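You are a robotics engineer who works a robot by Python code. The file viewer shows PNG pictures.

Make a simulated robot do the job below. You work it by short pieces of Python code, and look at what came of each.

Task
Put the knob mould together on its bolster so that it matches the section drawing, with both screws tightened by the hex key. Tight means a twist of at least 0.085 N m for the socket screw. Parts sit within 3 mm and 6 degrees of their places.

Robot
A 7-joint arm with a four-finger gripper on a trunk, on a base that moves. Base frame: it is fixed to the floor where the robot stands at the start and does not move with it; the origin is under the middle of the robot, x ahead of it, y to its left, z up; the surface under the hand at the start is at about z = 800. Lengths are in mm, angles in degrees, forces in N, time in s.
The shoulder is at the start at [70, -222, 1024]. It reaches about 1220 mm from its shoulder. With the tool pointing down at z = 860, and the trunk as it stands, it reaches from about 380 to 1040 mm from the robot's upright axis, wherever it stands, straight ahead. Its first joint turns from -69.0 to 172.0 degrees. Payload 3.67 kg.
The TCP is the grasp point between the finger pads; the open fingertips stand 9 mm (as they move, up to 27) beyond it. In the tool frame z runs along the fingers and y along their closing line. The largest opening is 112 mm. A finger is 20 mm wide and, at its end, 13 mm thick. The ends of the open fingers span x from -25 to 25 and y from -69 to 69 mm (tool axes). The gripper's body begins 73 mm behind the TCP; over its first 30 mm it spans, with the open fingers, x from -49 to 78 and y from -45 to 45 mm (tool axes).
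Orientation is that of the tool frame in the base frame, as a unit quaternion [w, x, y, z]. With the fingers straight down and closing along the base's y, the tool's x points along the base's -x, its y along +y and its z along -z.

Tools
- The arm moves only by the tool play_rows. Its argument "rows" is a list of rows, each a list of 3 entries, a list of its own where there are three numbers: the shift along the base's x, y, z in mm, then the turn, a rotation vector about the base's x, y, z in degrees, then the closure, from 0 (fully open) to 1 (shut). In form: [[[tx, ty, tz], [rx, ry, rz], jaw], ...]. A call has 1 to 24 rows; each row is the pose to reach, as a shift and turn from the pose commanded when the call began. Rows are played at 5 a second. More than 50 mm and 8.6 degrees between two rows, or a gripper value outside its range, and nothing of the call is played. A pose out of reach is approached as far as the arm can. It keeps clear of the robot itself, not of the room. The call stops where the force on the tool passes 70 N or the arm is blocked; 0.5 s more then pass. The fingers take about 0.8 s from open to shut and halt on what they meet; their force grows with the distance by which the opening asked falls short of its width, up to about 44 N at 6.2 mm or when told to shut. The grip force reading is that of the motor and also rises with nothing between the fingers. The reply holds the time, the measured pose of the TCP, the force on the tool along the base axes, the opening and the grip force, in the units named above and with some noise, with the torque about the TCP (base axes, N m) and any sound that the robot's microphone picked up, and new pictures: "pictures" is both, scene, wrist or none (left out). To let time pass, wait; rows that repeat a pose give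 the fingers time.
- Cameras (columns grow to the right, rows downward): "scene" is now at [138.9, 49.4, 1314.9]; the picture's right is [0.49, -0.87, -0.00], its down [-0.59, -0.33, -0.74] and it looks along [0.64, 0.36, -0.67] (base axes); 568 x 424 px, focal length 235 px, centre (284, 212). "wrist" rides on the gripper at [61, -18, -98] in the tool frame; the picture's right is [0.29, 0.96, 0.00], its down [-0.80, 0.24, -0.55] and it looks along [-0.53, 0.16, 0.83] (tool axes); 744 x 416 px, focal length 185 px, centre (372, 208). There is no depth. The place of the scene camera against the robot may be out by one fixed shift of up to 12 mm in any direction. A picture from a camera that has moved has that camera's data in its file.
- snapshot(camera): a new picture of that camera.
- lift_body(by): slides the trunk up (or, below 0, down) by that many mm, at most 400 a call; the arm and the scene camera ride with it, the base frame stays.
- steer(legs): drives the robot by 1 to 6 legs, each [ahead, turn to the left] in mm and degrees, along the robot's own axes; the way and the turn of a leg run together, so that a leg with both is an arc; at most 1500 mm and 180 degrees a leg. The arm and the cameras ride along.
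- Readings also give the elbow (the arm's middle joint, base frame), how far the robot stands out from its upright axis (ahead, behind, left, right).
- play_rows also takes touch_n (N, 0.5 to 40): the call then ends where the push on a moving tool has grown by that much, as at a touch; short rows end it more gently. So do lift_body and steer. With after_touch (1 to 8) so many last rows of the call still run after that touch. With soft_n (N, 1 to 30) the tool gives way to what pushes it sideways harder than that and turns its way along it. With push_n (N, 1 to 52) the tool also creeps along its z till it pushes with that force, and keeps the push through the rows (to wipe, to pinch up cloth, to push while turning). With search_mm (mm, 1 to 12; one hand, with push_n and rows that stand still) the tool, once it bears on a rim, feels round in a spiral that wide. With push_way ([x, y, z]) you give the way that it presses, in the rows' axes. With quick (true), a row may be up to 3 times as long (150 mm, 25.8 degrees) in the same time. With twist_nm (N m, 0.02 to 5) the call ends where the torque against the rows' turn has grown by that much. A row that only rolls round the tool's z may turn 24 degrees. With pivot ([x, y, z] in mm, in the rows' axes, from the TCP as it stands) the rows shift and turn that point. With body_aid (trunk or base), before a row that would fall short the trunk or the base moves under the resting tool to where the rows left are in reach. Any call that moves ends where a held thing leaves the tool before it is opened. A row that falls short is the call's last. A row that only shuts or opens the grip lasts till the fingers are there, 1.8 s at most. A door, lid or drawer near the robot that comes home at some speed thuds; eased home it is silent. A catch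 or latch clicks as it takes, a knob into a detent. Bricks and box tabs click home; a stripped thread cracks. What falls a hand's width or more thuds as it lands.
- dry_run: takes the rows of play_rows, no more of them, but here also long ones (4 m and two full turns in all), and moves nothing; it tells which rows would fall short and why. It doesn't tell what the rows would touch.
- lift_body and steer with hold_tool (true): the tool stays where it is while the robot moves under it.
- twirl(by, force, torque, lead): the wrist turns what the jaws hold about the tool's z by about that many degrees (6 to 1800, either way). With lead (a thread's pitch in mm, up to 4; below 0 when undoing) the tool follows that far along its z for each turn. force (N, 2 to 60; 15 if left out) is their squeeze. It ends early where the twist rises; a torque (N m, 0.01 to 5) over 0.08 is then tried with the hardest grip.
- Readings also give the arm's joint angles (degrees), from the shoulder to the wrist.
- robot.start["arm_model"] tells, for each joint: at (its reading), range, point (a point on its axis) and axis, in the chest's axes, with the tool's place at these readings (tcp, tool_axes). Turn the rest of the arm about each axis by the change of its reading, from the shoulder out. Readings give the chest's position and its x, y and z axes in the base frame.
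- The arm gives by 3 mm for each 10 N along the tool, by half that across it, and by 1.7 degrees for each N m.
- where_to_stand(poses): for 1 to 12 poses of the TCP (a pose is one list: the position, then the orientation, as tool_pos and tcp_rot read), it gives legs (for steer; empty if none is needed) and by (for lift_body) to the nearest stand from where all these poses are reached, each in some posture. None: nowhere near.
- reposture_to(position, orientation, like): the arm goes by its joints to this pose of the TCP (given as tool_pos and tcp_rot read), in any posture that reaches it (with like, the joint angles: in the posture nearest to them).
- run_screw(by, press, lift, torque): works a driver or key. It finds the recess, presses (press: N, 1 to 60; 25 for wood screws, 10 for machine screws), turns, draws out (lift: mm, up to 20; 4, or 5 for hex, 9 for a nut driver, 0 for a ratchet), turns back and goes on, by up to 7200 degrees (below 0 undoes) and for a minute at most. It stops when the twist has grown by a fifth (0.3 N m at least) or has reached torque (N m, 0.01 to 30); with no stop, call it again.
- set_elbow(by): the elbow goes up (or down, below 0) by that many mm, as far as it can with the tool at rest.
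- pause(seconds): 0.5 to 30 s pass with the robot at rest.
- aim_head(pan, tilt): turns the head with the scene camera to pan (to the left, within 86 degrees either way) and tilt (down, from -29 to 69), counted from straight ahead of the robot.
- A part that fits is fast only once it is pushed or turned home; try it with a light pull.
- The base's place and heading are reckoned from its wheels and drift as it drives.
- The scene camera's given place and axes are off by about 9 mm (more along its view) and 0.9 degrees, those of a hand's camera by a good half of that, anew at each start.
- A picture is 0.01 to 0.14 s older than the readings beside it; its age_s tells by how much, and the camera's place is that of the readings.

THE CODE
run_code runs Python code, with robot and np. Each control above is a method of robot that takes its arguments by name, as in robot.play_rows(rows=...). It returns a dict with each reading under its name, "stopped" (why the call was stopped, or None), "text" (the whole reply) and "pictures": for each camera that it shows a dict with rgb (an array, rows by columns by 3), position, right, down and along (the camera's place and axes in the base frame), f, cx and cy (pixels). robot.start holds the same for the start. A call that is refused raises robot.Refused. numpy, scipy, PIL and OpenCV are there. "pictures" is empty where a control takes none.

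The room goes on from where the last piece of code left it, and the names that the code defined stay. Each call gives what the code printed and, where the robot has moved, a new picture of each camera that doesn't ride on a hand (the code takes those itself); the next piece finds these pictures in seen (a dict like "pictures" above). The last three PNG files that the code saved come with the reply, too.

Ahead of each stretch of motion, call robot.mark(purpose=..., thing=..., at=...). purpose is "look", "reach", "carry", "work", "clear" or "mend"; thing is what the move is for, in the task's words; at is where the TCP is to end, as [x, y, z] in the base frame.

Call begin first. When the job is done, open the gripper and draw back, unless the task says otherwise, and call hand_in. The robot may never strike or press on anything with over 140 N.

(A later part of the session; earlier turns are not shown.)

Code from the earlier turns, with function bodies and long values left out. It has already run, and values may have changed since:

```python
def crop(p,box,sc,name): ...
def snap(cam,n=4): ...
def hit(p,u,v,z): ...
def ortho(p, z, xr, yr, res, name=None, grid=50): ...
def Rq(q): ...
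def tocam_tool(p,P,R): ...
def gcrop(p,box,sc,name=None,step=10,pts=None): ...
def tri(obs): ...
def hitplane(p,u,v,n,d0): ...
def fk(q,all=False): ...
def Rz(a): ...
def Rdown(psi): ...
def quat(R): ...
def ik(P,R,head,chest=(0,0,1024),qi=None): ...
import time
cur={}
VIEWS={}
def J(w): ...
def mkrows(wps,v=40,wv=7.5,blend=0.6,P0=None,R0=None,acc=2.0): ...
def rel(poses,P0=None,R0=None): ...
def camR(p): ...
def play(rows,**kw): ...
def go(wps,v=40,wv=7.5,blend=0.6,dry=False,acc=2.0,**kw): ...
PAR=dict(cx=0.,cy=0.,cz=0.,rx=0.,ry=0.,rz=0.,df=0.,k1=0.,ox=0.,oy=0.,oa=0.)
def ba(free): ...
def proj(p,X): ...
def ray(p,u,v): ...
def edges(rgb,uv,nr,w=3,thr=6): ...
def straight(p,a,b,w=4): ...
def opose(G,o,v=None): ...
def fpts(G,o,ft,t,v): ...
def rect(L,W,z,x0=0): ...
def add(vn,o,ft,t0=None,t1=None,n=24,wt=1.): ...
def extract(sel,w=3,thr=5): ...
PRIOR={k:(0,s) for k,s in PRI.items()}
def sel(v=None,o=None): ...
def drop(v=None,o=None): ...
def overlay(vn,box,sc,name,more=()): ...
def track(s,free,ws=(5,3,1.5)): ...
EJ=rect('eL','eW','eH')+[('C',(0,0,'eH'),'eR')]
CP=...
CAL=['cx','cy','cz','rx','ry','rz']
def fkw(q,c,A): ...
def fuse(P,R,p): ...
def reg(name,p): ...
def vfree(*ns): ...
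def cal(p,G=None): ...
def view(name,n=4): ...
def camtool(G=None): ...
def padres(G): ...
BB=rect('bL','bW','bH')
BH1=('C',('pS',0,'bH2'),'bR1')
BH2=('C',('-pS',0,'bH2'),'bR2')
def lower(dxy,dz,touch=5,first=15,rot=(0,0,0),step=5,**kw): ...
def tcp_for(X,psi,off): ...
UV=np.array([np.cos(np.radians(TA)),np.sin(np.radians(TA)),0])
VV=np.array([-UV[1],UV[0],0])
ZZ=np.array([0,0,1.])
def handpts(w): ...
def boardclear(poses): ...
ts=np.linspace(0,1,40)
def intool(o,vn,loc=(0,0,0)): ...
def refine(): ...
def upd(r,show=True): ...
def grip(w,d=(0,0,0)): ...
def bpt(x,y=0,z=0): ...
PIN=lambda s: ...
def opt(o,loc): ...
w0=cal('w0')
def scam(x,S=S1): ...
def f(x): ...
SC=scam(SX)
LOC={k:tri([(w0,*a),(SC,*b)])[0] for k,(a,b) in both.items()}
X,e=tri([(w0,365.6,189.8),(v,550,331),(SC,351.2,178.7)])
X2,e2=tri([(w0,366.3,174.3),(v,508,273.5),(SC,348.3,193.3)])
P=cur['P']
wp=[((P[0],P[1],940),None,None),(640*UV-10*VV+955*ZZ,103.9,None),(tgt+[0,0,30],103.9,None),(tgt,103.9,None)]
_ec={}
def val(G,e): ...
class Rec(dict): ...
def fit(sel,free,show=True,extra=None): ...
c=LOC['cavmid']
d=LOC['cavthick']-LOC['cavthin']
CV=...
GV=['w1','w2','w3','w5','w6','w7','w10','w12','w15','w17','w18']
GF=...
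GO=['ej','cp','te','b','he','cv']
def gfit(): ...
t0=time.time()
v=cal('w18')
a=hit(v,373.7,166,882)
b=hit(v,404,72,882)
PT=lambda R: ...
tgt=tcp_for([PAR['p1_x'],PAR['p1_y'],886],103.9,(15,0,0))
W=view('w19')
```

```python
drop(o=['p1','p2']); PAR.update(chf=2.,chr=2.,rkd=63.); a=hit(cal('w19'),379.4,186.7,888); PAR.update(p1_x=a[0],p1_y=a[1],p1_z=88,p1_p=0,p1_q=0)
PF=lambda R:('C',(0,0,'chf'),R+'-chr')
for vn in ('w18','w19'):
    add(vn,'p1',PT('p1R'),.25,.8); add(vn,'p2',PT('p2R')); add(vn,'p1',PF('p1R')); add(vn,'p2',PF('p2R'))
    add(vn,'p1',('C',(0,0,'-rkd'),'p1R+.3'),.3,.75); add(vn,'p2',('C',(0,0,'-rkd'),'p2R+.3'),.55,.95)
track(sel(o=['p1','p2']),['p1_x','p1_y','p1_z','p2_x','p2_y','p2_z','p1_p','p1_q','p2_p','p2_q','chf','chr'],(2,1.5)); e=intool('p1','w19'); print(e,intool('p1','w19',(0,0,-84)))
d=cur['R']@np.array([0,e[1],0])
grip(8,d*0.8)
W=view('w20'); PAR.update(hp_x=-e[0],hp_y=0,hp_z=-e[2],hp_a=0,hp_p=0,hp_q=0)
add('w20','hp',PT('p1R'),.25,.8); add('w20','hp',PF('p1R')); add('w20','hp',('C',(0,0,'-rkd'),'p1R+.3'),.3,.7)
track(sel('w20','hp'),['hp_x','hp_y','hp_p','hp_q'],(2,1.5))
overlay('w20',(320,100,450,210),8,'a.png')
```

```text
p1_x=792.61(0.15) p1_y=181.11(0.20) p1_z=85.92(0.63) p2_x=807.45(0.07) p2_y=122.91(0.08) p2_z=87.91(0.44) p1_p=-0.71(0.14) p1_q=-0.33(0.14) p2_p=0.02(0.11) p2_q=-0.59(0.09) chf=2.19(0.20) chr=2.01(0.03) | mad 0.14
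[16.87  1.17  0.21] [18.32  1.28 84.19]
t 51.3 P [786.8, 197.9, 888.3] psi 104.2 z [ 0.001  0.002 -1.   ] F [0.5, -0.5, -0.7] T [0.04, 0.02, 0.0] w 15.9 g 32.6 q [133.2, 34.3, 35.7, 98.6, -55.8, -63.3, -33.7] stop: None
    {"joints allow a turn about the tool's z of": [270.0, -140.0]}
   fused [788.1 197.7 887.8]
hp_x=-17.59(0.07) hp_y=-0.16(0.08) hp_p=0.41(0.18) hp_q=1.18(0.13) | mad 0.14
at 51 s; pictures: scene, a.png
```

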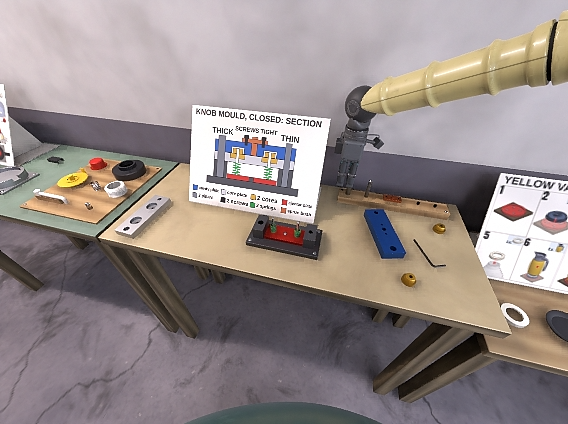

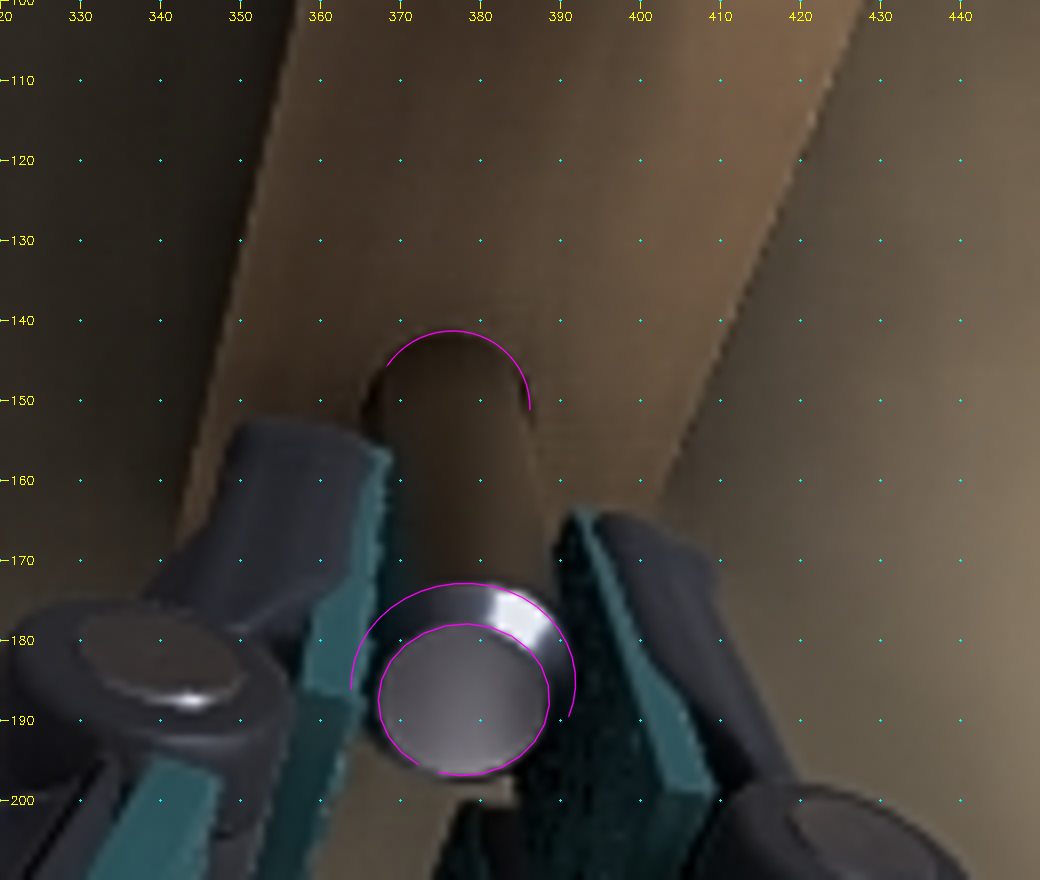

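```python
P=cur['P']; tgt=tcp_for(bpt(70,0,63),103.9,(18.5,0,83)); print(tgt)
robot.mark(purpose='carry',thing='thick pillar',at=(tgt-[0,0,47]).tolist())
wp=[(P+[0,0,70],None,None),(630*UV+0*VV+990*ZZ,103.9,None),(tgt+[0,0,42],103.9,None),(tgt,103.9,None)]
print(boardclear(mkrows(wp,v=10,wv=2)))
go(wp,blend=0.6,acc=3)
W=view('w21')
add('w21','b',BB[2],.5,.8); add('w21','b',BB[0],.15,.55); add('w21','e2',EJ[4]); add('w21','b',BH1,.3,.7)
PAR.update(e2_x=PAR['b_x'],e2_y=PAR['b_y'])
add('w21','hp',PT('p1R'),.25,.8); add('w21','hp',PF('p1R')); add('w21','hp',('C',(0,0,-80),'p1R'),.25,.7)
crop(W,(0,0,744,416),2,'a.png'); overlay('w21',(300,40,460,210),6,'b.png'); gcrop(W,(340,120,420,200),10,'c.png')
```

```text
[509.71120627 366.15300288 946.15989133]
25.2
t 55.1 P [508.3, 367.9, 945.5] psi 103.8 z [-0.     0.003 -1.   ] F [0.0, 1.0, -1.7] T [0.03, 0.03, -0.01] w 15.9 g 32.4 q [140.0, 13.9, 48.1, 110.3, -45.4, -57.7, -8.0] stop: None
    {"joints allow a turn about the tool's z of": [160.0, -180.0]}
   fused [508.7 368.2 946. ]
   err [-1.04  2.09 -0.13] [ 0.19 -0.03 -0.12]
at 55 s; pictures: scene, a.png, b.png, c.png
```

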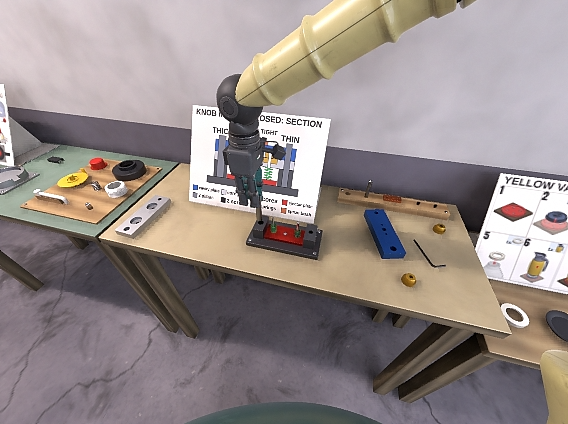

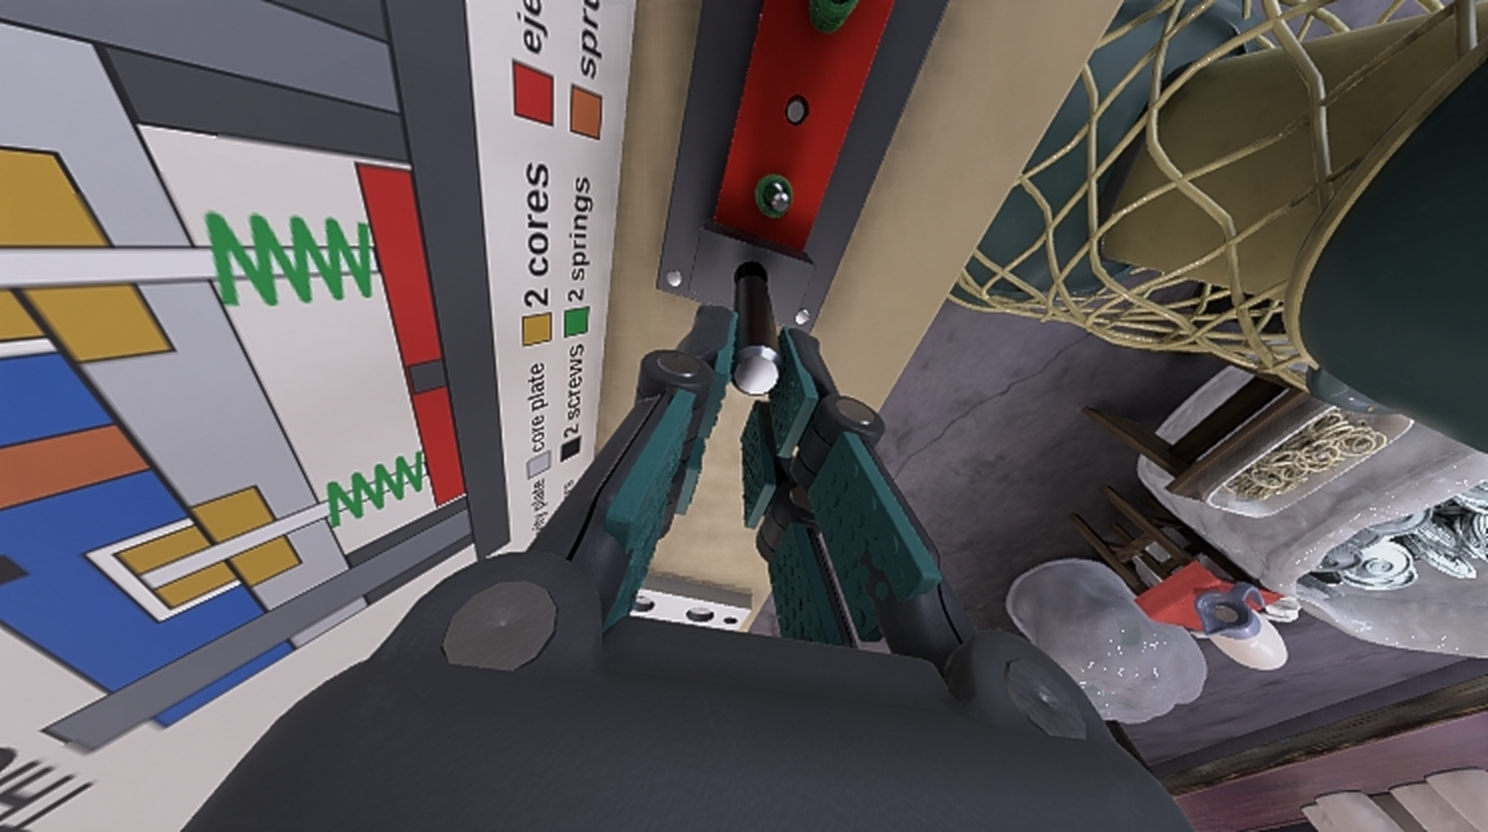

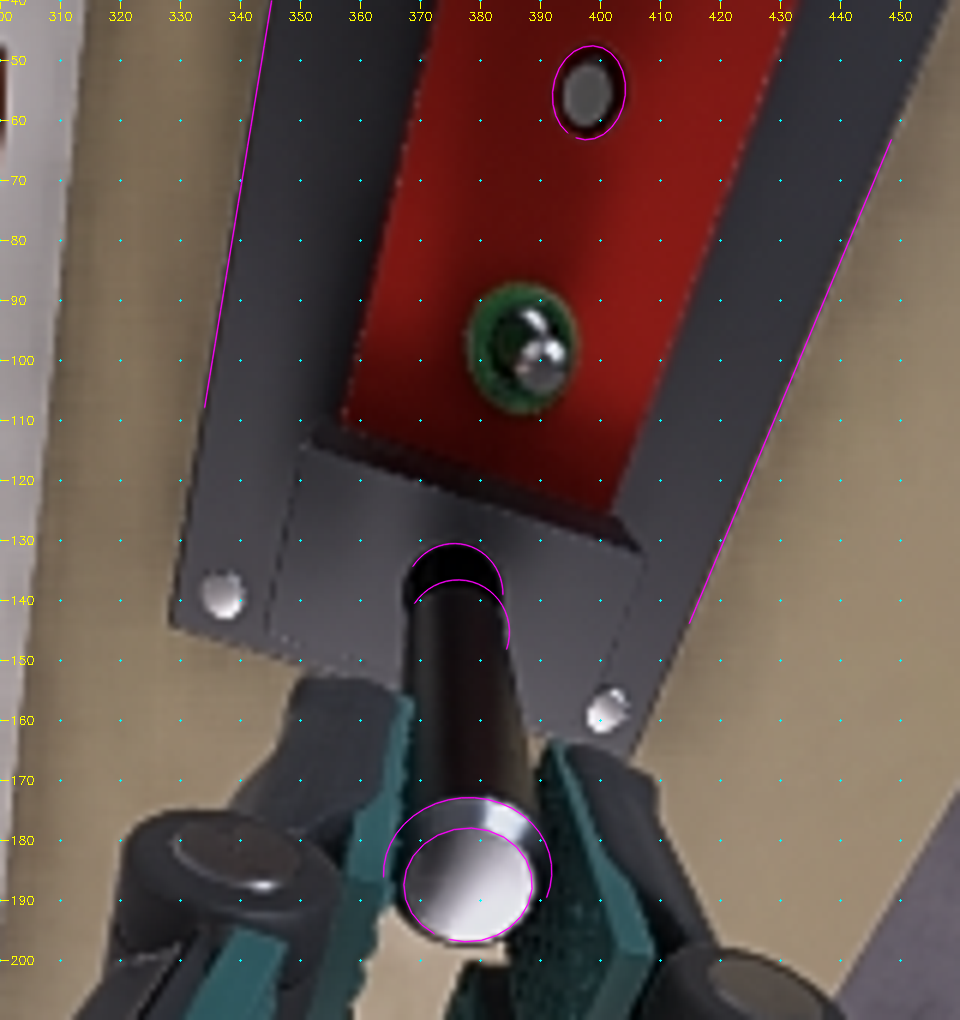

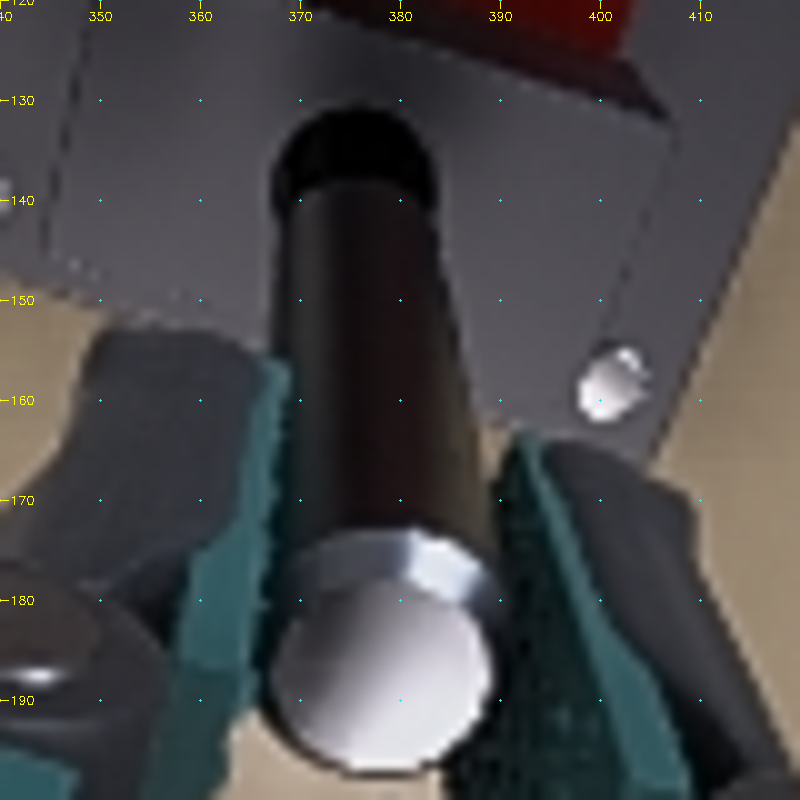

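```python
track(sel('w21',['b','e2']),vfree('w21'),(2,1.5))
drop('w21','hp'); PAR.update(hp_q=0.7,hp_p=0.2)
add('w21','hp',PT('p1R'),.35,.7); add('w21','hp',PF('p1R')); add('w21','hp',('C',(0,0,-80),'p1R'),.4,.55)
add('w21','hp',('S',(0,0,-78),(0,0,-45),'p1R',1)); add('w21','hp',('S',(0,0,-78),(0,0,-45),'p1R',-1))
track(sel('w21','hp'),['hp_x','hp_y','hp_p','hp_q'],(2,1.5))
v=cal('w21'); R_,t_=opose(PAR,'hp',v); tip=t_+R_@[0,0,-82]; print(tip,bpt(70,0,50),R_[:,2])
overlay('w21',(340,120,420,200),10,'b.png')
```

```text
vw21_x=-0.09(0.18) vw21_y=-0.07(0.17) vw21_z=-0.64(0.29) | mad 0.08
hp_x=-17.59(0.06) hp_y=-0.05(0.07) hp_p=0.44(0.10) hp_q=0.37(0.09) | mad 0.15
[512.33823381 350.71446138 863.13198488] [514.15542506 348.19474797 850.15989133] [0.0058029  0.00466772 0.99997227]
at 55 s; pictures: b.png
```

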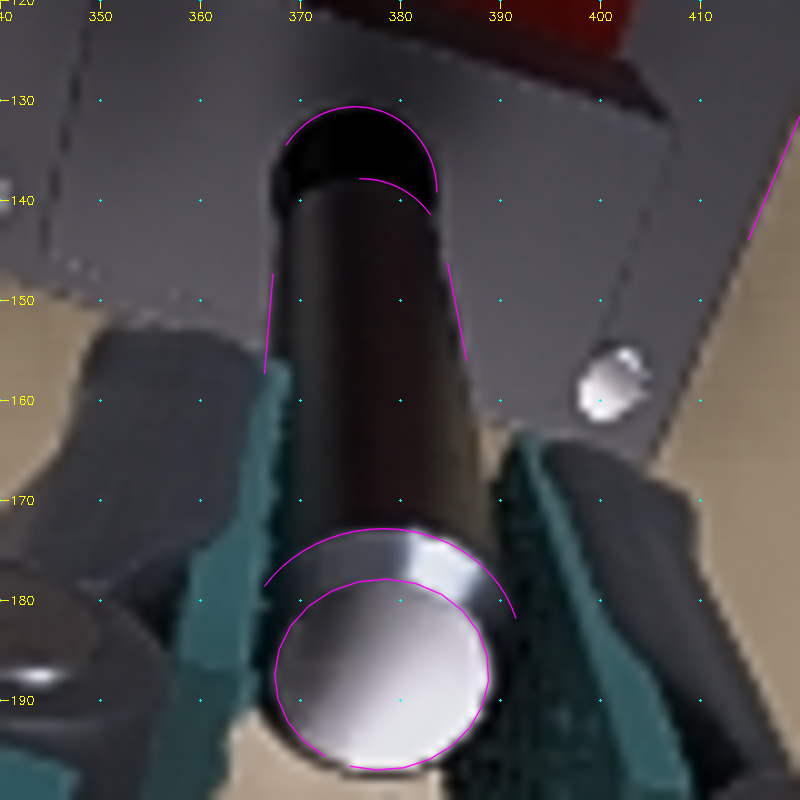

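```python
r=lower((1.5,-2.1),-50,8,first=6,step=4)
W=view('w22'); gcrop(W,(320,100,440,220),7,'a.png')
```

```text
t 58.0 P [510.8, 365.2, 898.8] psi 103.6 z [-0.002  0.001 -1.   ] F [-1.9, -0.9, 4.2] T [-0.08, 0.07, -0.03] w 15.9 g 32.7 q [137.6, 12.8, 45.8, 111.7, -48.0, -53.5, -6.5] stop: None
    {"joints allow a turn about the tool's z of": [150.0, -180.0]}
   fused [510.7 365.4 898.7]
at 58 s; pictures: scene, a.png
```

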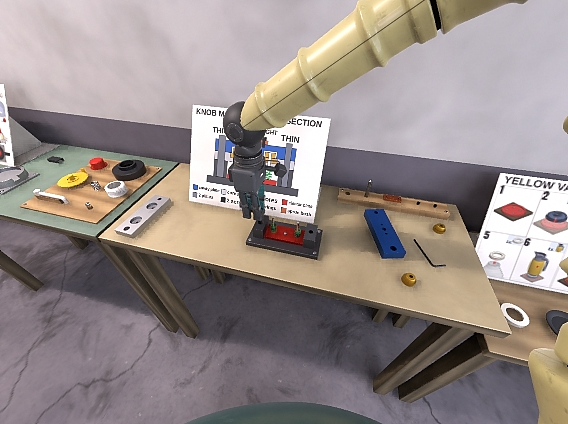

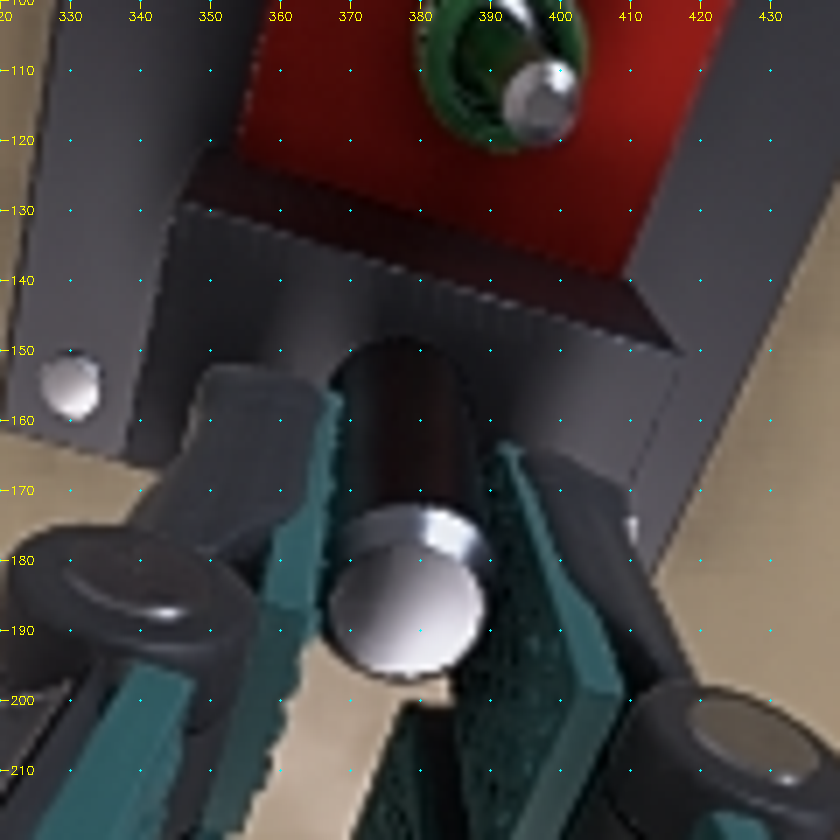

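```python
P=cur['P']; robot.mark(purpose='clear',thing='thick pillar',at=[P[0],P[1],955])
grip(29); W=view('w23'); P=cur['P']
tgt=tcp_for([PAR['p2_x'],PAR['p2_y'],897],103.9,(15,0,0))
wp=[((P[0],P[1],960),None,None),(630*UV-20*VV+960*ZZ,103.9,None),(tgt+[0,0,55],103.9,None),(tgt,103.9,None)]
print(boardclear(mkrows(wp,v=10,wv=2)))
robot.mark(purpose='reach',thing='thin pillar',at=tgt.tolist())
go(wp,blend=0.6,acc=3)
W=view('w24')
for i in (0,1,2,5,6,7,8): add('w24','cv',CV[i])
track(sel('w24','cv'),vfree('w24'),(4,2))
add('w24','p2',PT('p2R'),.25,.8); add('w24','p2',PF('p2R')); add('w24','p2',('C',(0,0,'-rkd'),'p2R+.3'),.3,.7)
track(sel(o='p2'),['p2_x','p2_y','p2_z','p2_p','p2_q'],(2,1.5)); e=intool('p2','w24'); print(e,intool('p2','w24',(0,0,-82)))
crop(W,(0,0,744,416),2,'a.png'); overlay('w24',(320,0,480,210),5,'b.png')
```

```text
t 59.5 P [511.1, 365.0, 898.6] psi 103.6 z [-0.002  0.001 -1.   ] F [-0.9, 0.3, -0.1] T [-0.01, 0.0, 0.01] w 29.4 g 0.0 q [137.6, 12.8, 45.8, 111.7, -48.0, -53.4, -6.6] stop: None
    {'mean force': [-0.34, 0.16, 0.02], "joints allow a turn about the tool's z of": [150.0, -180.0]}
   fused [511.  365.2 898.5]
60.0
t 63.4 P [805.4, 138.2, 894.4] psi 104.2 z [ 0. -0. -1.] F [0.4, 0.2, -0.3] T [-0.02, 0.04, 0.02] w 29.4 g 0.0 q [136.5, 39.1, 32.3, 100.2, -56.8, -64.5, -37.3] stop: None
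    {"joints allow a turn about the tool's z of": [270.0, -140.0]}
   fused [805.1 138.4 894.3]
   err [ 1.29  0.94 -2.72] [ 0.06 -0.    0.32]
vw24_x=-0.25(0.17) vw24_y=0.04(0.15) vw24_z=-0.44(0.30) | mad 0.12
p2_x=807.31(0.04) p2_y=122.73(0.03) p2_z=87.00(0.14) p2_p=-0.09(0.10) p2_q=-0.65(0.07) | mad 0.18
[15.84  1.5   6.66] [16.31  0.67 88.65]
at 63 s; pictures: scene, a.png, b.png
```

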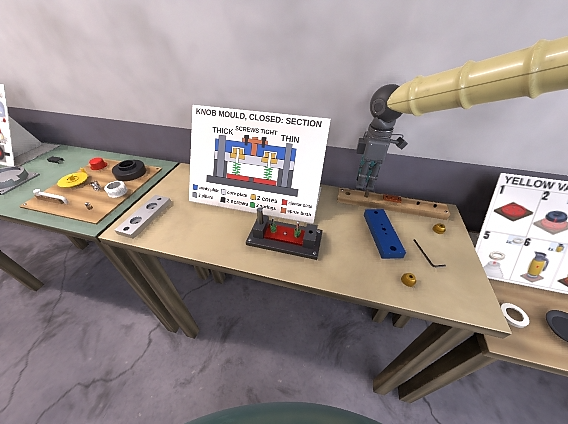

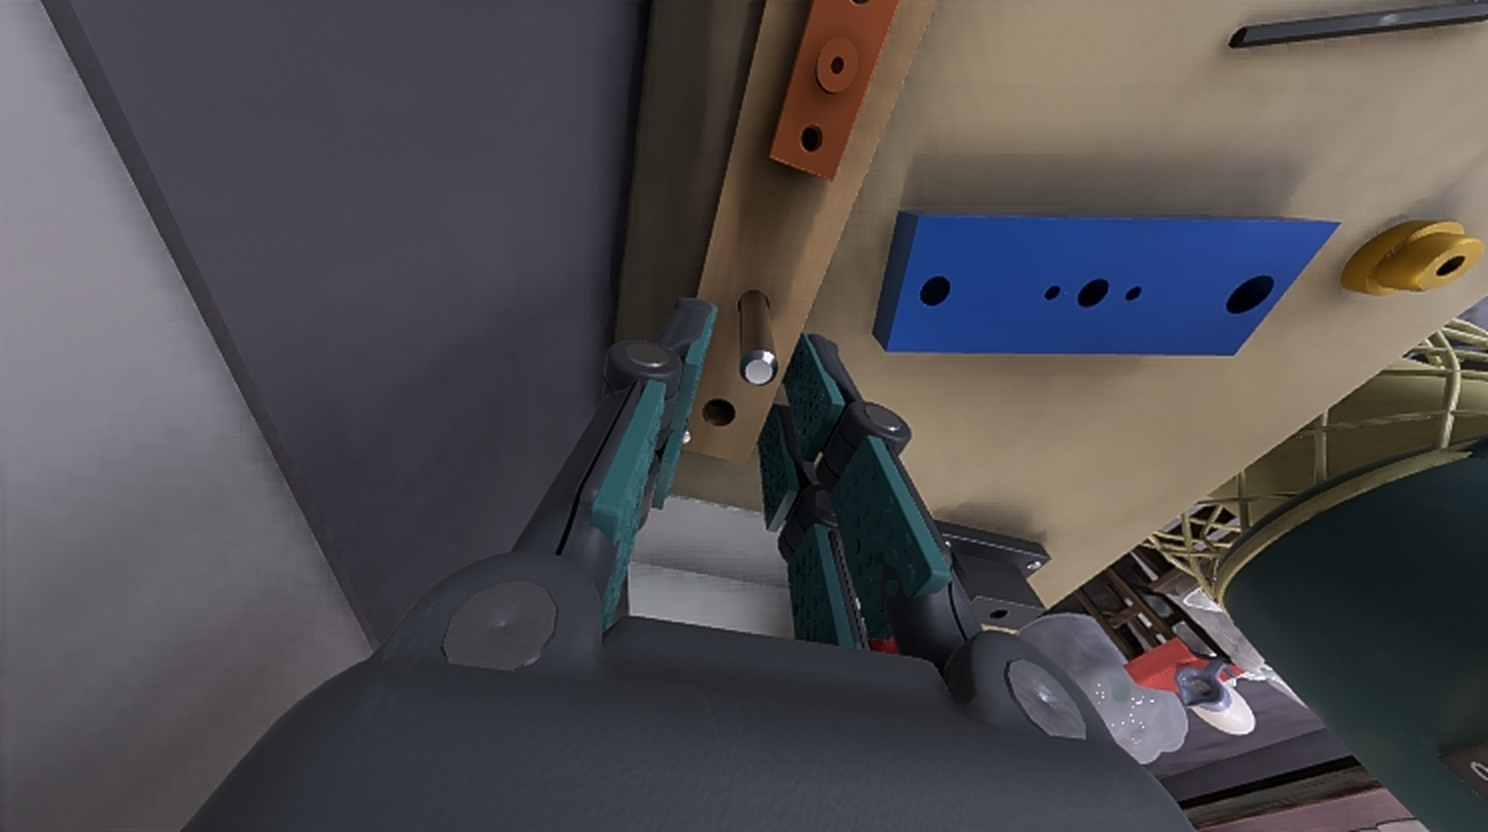

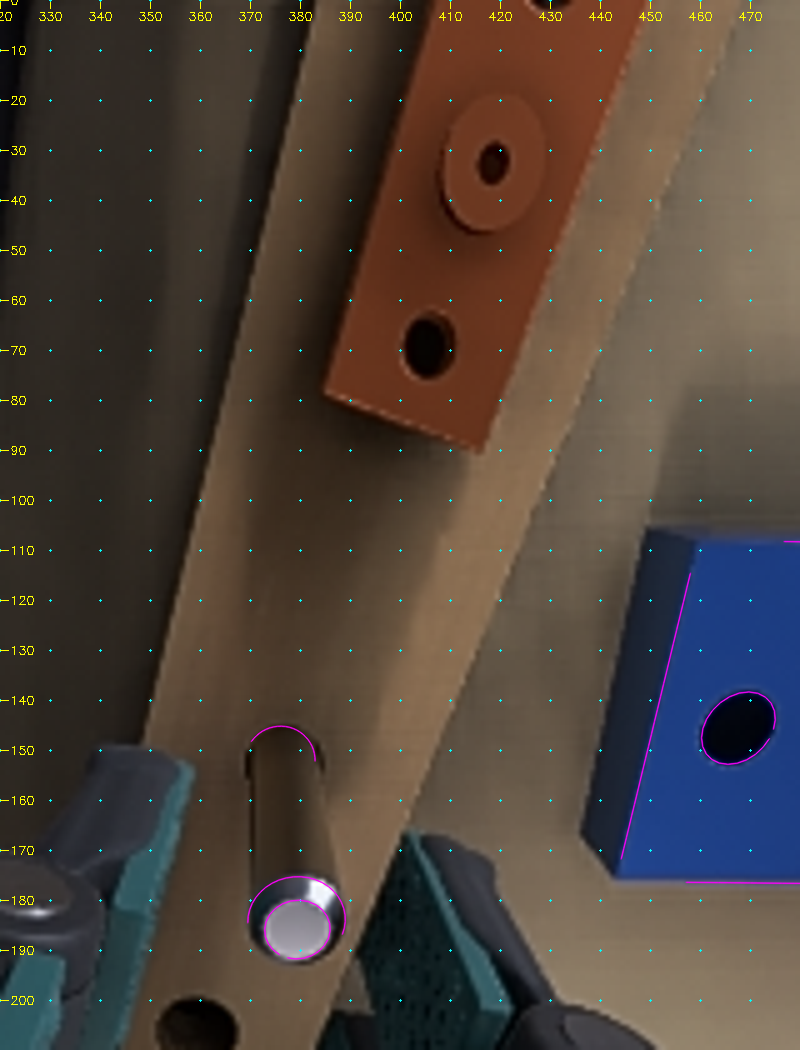

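```python
d=cur['R']@np.array([0,0.6,-3.]); d=d.tolist()
play([[d,[0,0,0],J(22)],[d,[0,0,0],J(0)]])
W=view('w25'); dz=cal('w25')['P'][2]-cal('w24')['P'][2]
PAR.update(hq_x=-e[0],hq_y=0,hq_z=-(cal('w25')['P'][2]-0.4-opt('p2',(0,0,0))[2]),hq_a=0,hq_p=0,hq_q=0); print(PAR['hq_z'])
add('w25','hq',PT('p2R'),.3,.7); add('w25','hq',PF('p2R')); add('w25','hq',('C',(0,0,'-rkd'),'p2R+.3'),.3,.6)
track(sel('w25','hq'),['hq_x','hq_y','hq_p','hq_q'],(2,1.5)); overlay('w25',(340,120,420,200),8,'a.png')
assert 9<cur['w']<14
P=cur['P']; tgt=tcp_for(bpt(-70,0,62),103.9,(16,0,82-PAR['hq_z'])); print(tgt)
robot.mark(purpose='carry',thing='thin pillar',at=(tgt-[0,0,46]).tolist())
wp=[(P+[0,0,70],None,None),(630*UV-20*VV+990*ZZ,103.9,None),(tgt+[0,0,36],103.9,None),(tgt,103.9,None)]
print(boardclear(mkrows(wp,v=10,wv=2)))
go(wp,blend=0.6,acc=3)
W=view('w26')
add('w26','b',BB[2],.03,.25); add('w26','b',BB[0],.8,.97); add('w26','b',BB[1]); add('w26','b',BH2,.3,.7)
track(sel('w26','b'),vfree('w26'),(3,1.5))
add('w26','hq',PT('p2R'),.35,.7); add('w26','hq',PF('p2R')); add('w26','hq',('C',(0,0,-80),'p2R'),.4,.6)
add('w26','hq',('S',(0,0,-78),(0,0,-50),'p2R',1)); add('w26','hq',('S',(0,0,-78),(0,0,-50),'p2R',-1))
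track(sel('w26','hq'),['hq_x','hq_y','hq_p','hq_q'],(2,1.5))
v=cal('w26'); R_,t_=opose(PAR,'hq',v); tip=t_+R_@[0,0,-82]; print(tip,bpt(-70,0,50),R_[:,2])
overlay('w26',(320,90,440,210),8,'b.png')
```

```text
t 64.1 P [804.0, 137.4, 897.4] psi 104.2 z [-0.002  0.001 -1.   ] F [-0.4, -0.4, -0.5] T [0.04, 0.01, -0.03] w 12.0 g 43.8 q [136.9, 39.2, 32.3, 100.4, -56.7, -64.7, -37.3] stop: None
    {"joints allow a turn about the tool's z of": [270.0, -140.0]}
   fused [803.9 137.7 897.5]
-9.97059276734035
hq_x=-14.75(0.07) hq_y=-0.02(0.09) hq_p=0.89(0.21) hq_q=1.30(0.14) | mad 0.20
[544.0575511 227.8541296 954.1304841]
63.0
t 67.4 P [543.7, 227.7, 953.7] psi 103.6 z [ 0.006 -0.005 -1.   ] F [0.1, -0.8, -0.9] T [-0.03, 0.06, 0.01] w 12.0 g 44.0 q [147.9, 27.3, 40.4, 122.2, -49.3, -58.2, -12.1] stop: None
    {"joints allow a turn about the tool's z of": [200.0, -170.0]}
   fused [543.8 227.3 954.1]
   err [-0.24 -0.54 -0.03] [-0.27 -0.24 -0.37]
vw26_x=-0.58(0.20) vw26_y=-0.03(0.19) vw26_z=-0.93(0.35) | mad 0.16
hq_x=-14.78(0.07) hq_y=0.07(0.09) hq_p=0.03(0.13) hq_q=1.46(0.16) | mad 0.21
[547.37235685 210.47213234 861.3143951 ] [547.90119978 212.32266589 850.15989133] [-0.00872118  0.02916349  0.99953661]
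at 67 s; pictures: scene, a.png, b.png
```

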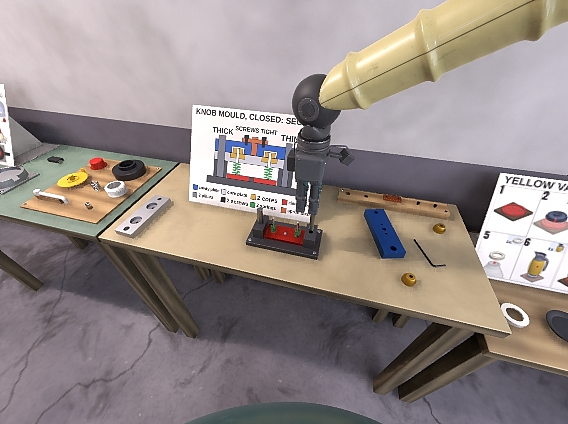

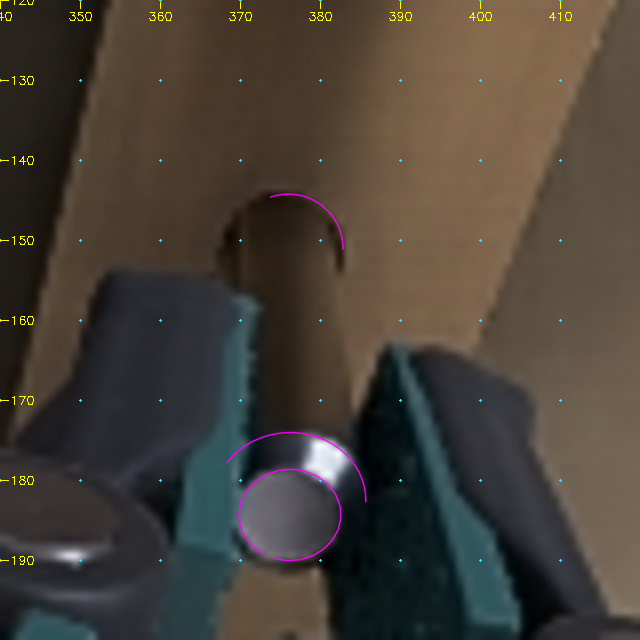

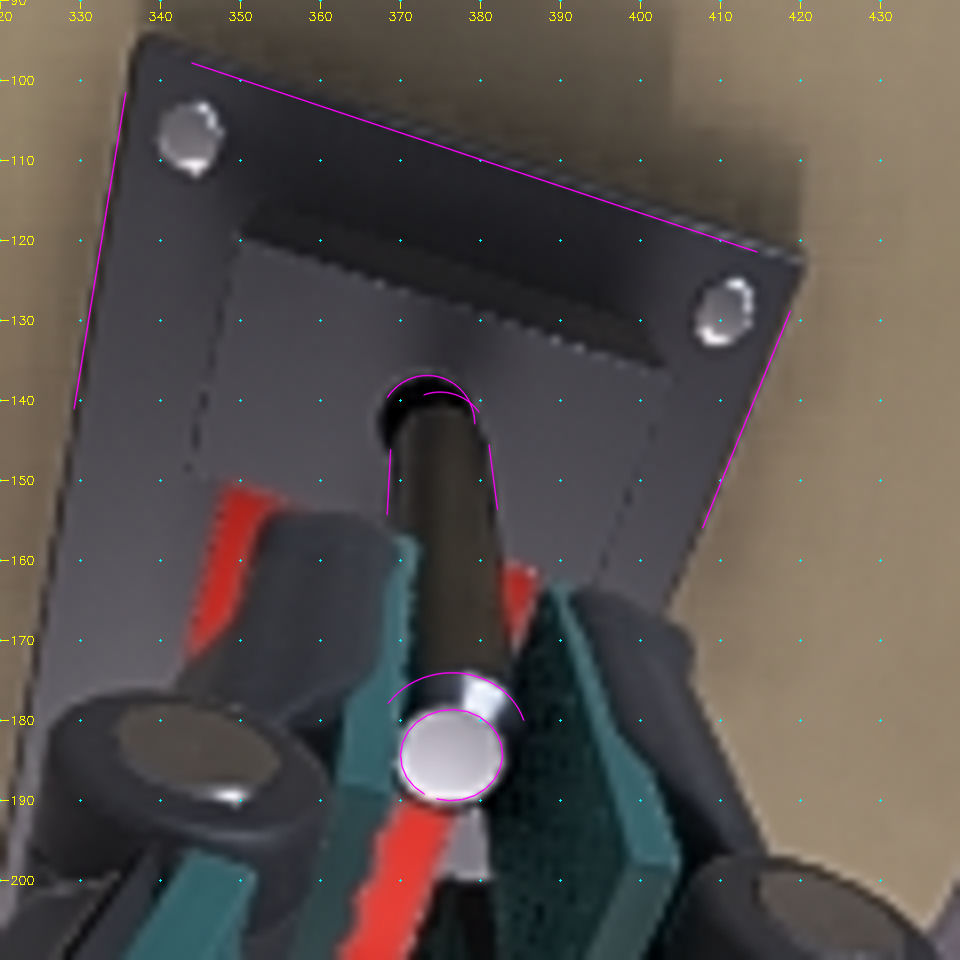

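```python
r=lower((1.0,-0.1),-48,8,first=6,step=4,rot=(0.6,0.2,0))
W=view('w27'); gcrop(W,(300,60,460,280),4,'a.png')
```

```text
t 70.3 P [542.8, 227.1, 908.1] psi 103.6 z [ 0.002  0.006 -1.   ] F [0.5, 0.4, 4.5] T [0.03, 0.0, -0.02] w 12.0 g 43.4 q [145.0, 26.2, 38.3, 123.7, -52.9, -53.1, -10.1] stop: None
    {"joints allow a turn about the tool's z of": [210.0, -170.0]}
   fused [544.  226.9 908.3]
at 70 s; pictures: scene, a.png
```

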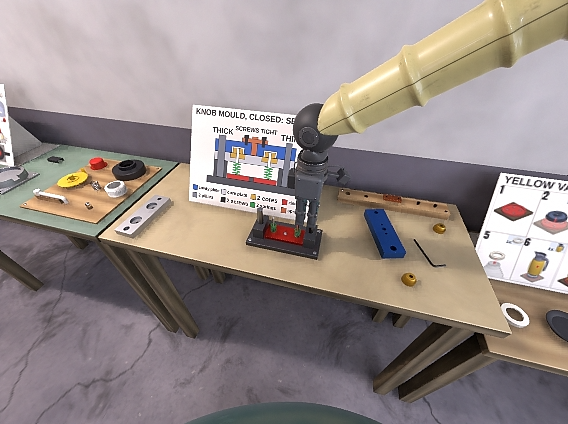

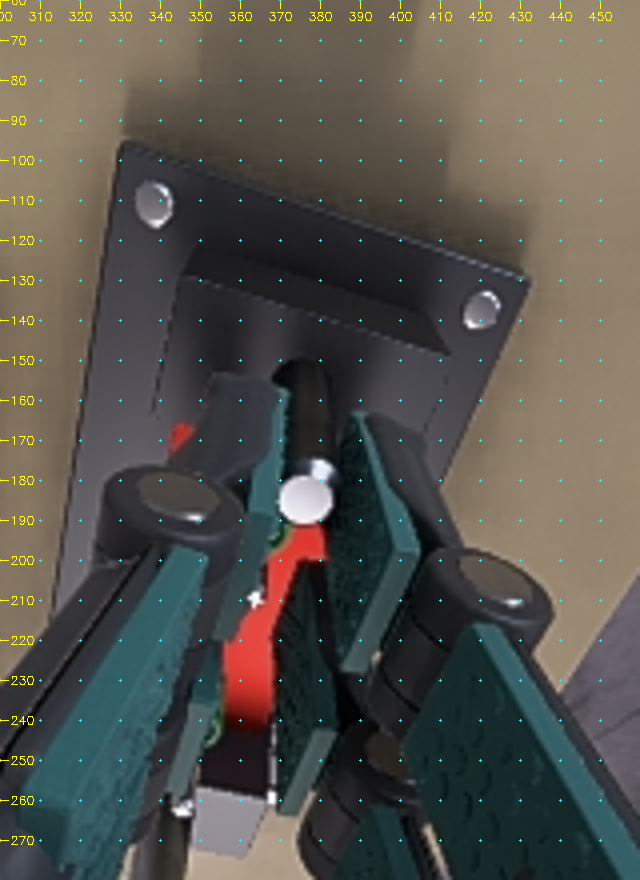

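```python
P=cur['P']; tgt=np.array([PAR['cp_x'],PAR['cp_y'],829.])
wp=[((P[0],P[1],955),None,None),(tgt+[0,0,100],PAR['cp_a'],J(80)),(tgt,PAR['cp_a'],J(76))]
print(boardclear(mkrows(wp,v=10,wv=2))); go(wp,dry=True)
print(min(p[0][2] for p in mkrows(wp,blend=.6) if 250<p[0][1]<420))
```

```text
67.5
19 every row is in reach
945.5247881938021
at 70 s; pictures: scene
```

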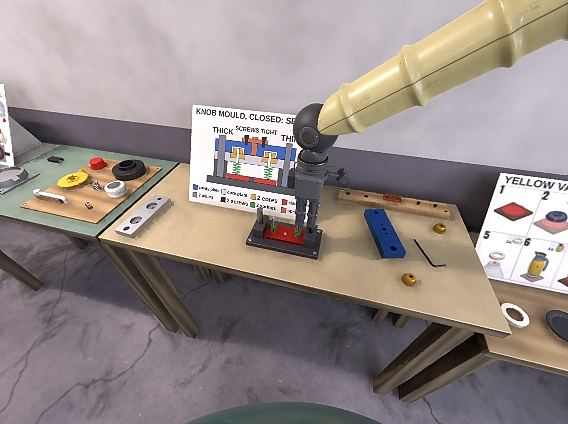

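```python
robot.mark(purpose='clear',thing='thin pillar',at=[P[0],P[1],960])
grip(28); W=view('w28'); P=cur['P']
wp=[((P[0],P[1],962),None,None),(tgt+[0,0,100],PAR['cp_a'],J(82)),(tgt,PAR['cp_a'],J(78))]
robot.mark(purpose='reach',thing='core plate',at=tgt.tolist())
go(wp,blend=0.6,acc=3)
W=view('w29')
for i in (0,2,3,4,5,6,7): add('w29','cp',CP[i])
track(sel('w29','cp'),vfree('w29'),(4,2,1.5)); e=intool('cp','w29'); print(e,intool('cp','w29',(70,0,0)))
overlay('w29',(240,0,520,300),4,'a.png')
```

```text
t 71.2 P [543.3, 226.9, 907.8] psi 103.6 z [ 0.001  0.004 -1.   ] F [-0.9, -0.2, -0.7] T [-0.02, 0.02, 0.01] w 27.6 g 0.1 q [144.9, 26.3, 38.3, 123.7, -52.8, -53.2, -10.3] stop: None
    {'mean force': [-0.21, 0.63, 0.23], "joints allow a turn about the tool's z of": [210.0, -170.0]}
   fused [544.  227.3 907.2]
t 75.7 P [402.9, 702.7, 828.6] psi -169.1 z [ 0.    -0.002 -1.   ] F [0.9, 0.4, 0.2] T [-0.01, -0.01, -0.02] w 78.6 g 0.1 q [110.7, -16.7, 63.7, 64.7, -56.8, -71.8, -88.0] stop: None
    {"joints allow a turn about the tool's z of": [80.0, -90.0]}
   fused [402.6 702.4 828.3]
   err [-0.12  0.37 -0.67] [-0.11 -0.   -0.02]
vw29_x=0.34(0.08) vw29_y=0.22(0.05) vw29_z=-0.23(0.10) | mad 0.11
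[-0.31  0.49 27.93] [-70.31   0.53  27.97]
at 76 s; pictures: scene, a.png
```

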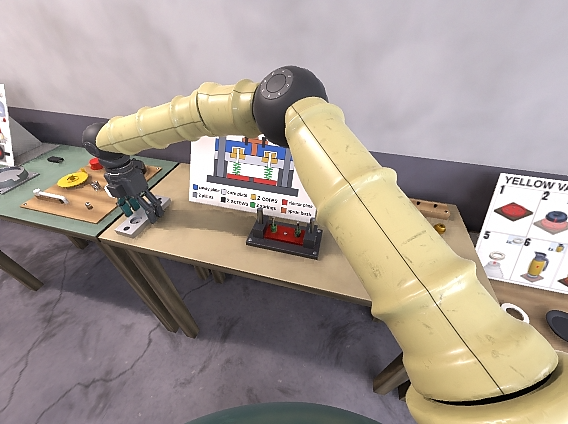

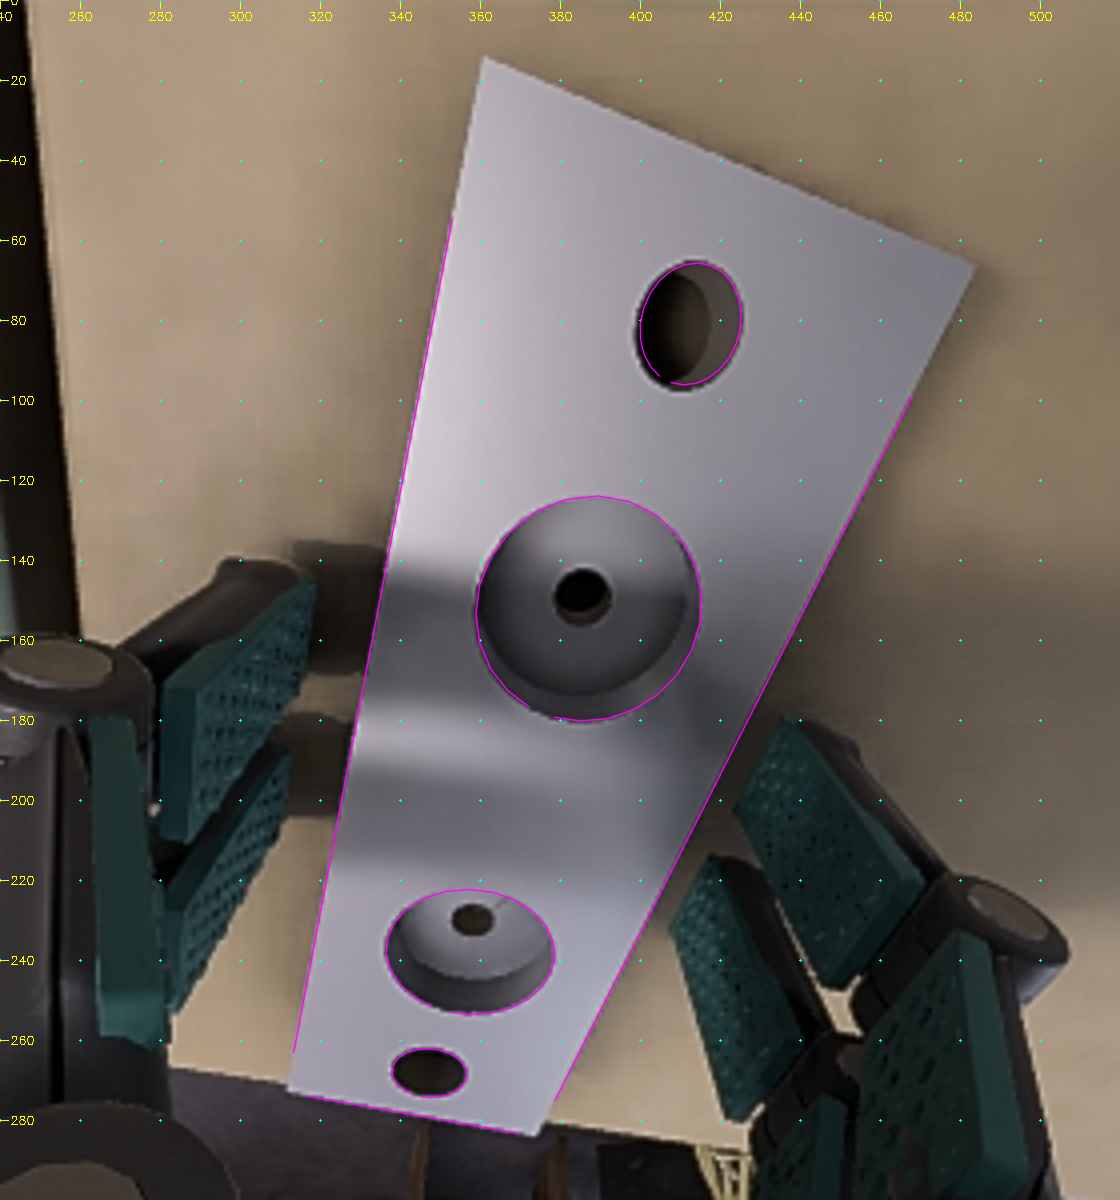

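```python
grip(45); assert 55<cur['w']<60
P=cur['P']; tgt=bpt(0,0,109+28)
robot.mark(purpose='carry',thing='core plate',at=bpt(0,0,78).tolist())
wp=[(P+[0,0,70],None,None),(bpt(230,10,165),150,None),(tgt+[0,0,32],PAR['b_a'],None),(tgt,PAR['b_a'],None)]
go(wp,blend=0.6,acc=3)
W=view('w30')
PAR.update(hc_x=0,hc_y=0,hc_z=-28,hc_a=0,hc_p=0,hc_q=0,cpR2=6.3,cpR1=8.3); PRIOR.update(hc_p=(0,.3),hc_q=(0,.3),hc_z=(-28.3,.6))
for i in range(8): add('w30','hc',CP[i])
track(sel('w30','hc'),['hc_x','hc_y','hc_z','hc_a','hc_p','hc_q'],(3,2,1.5))
v=cal('w30'); crop(W,(0,0,744,416),2,'a.png')
PILL=[('C',(-70,0,100),4),('C',(-70,0,98),6),('C',(70,0,100),6),('C',(70,0,98),8)]
overlay('w30',(300,0,500,200),5,'b.png',[fpts(PAR,'b',f,ts,v) for f in BB+PILL]+[fpts(PAR,'e2',f,ts,v) for f in PIN(-1)[:1]]); gcrop(W,(370,55,440,165),10,'c.png')
```

```text
t 76.2 P [401.2, 701.8, 827.9] psi -169.1 z [ 0.    -0.002 -1.   ] F [-0.5, -0.3, 0.3] T [-0.11, -0.09, -0.04] w 57.8 g 44.1 q [110.7, -16.7, 63.6, 64.9, -56.8, -71.7, -87.9] stop: None
    {'mean force': [0.09, -0.25, 0.52], "joints allow a turn about the tool's z of": [80.0, -90.0]}
   fused [401.3 702.2 828.2]
t 80.3 P [535.3, 280.1, 937.0] psi 103.9 z [ 0. -0. -1.] F [0.2, -0.1, -4.8] T [0.05, 0.03, 0.01] w 57.8 g 43.9 q [144.0, 21.7, 42.6, 118.3, -48.4, -56.1, -10.6] stop: None
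    {"joints allow a turn about the tool's z of": [190.0, -180.0]}
   fused [535.  280.2 936.6]
   err [ 3.99 -0.07 -0.52] [-0.   -0.03 -0.05]
hc_x=-0.09(0.03) hc_y=0.08(0.06) hc_z=-27.81(0.08) hc_a=0.07(0.05) hc_p=0.05(0.21) hc_q=0.06(0.08) | mad 0.13
at 80 s; pictures: scene, a.png, b.png, c.png
```

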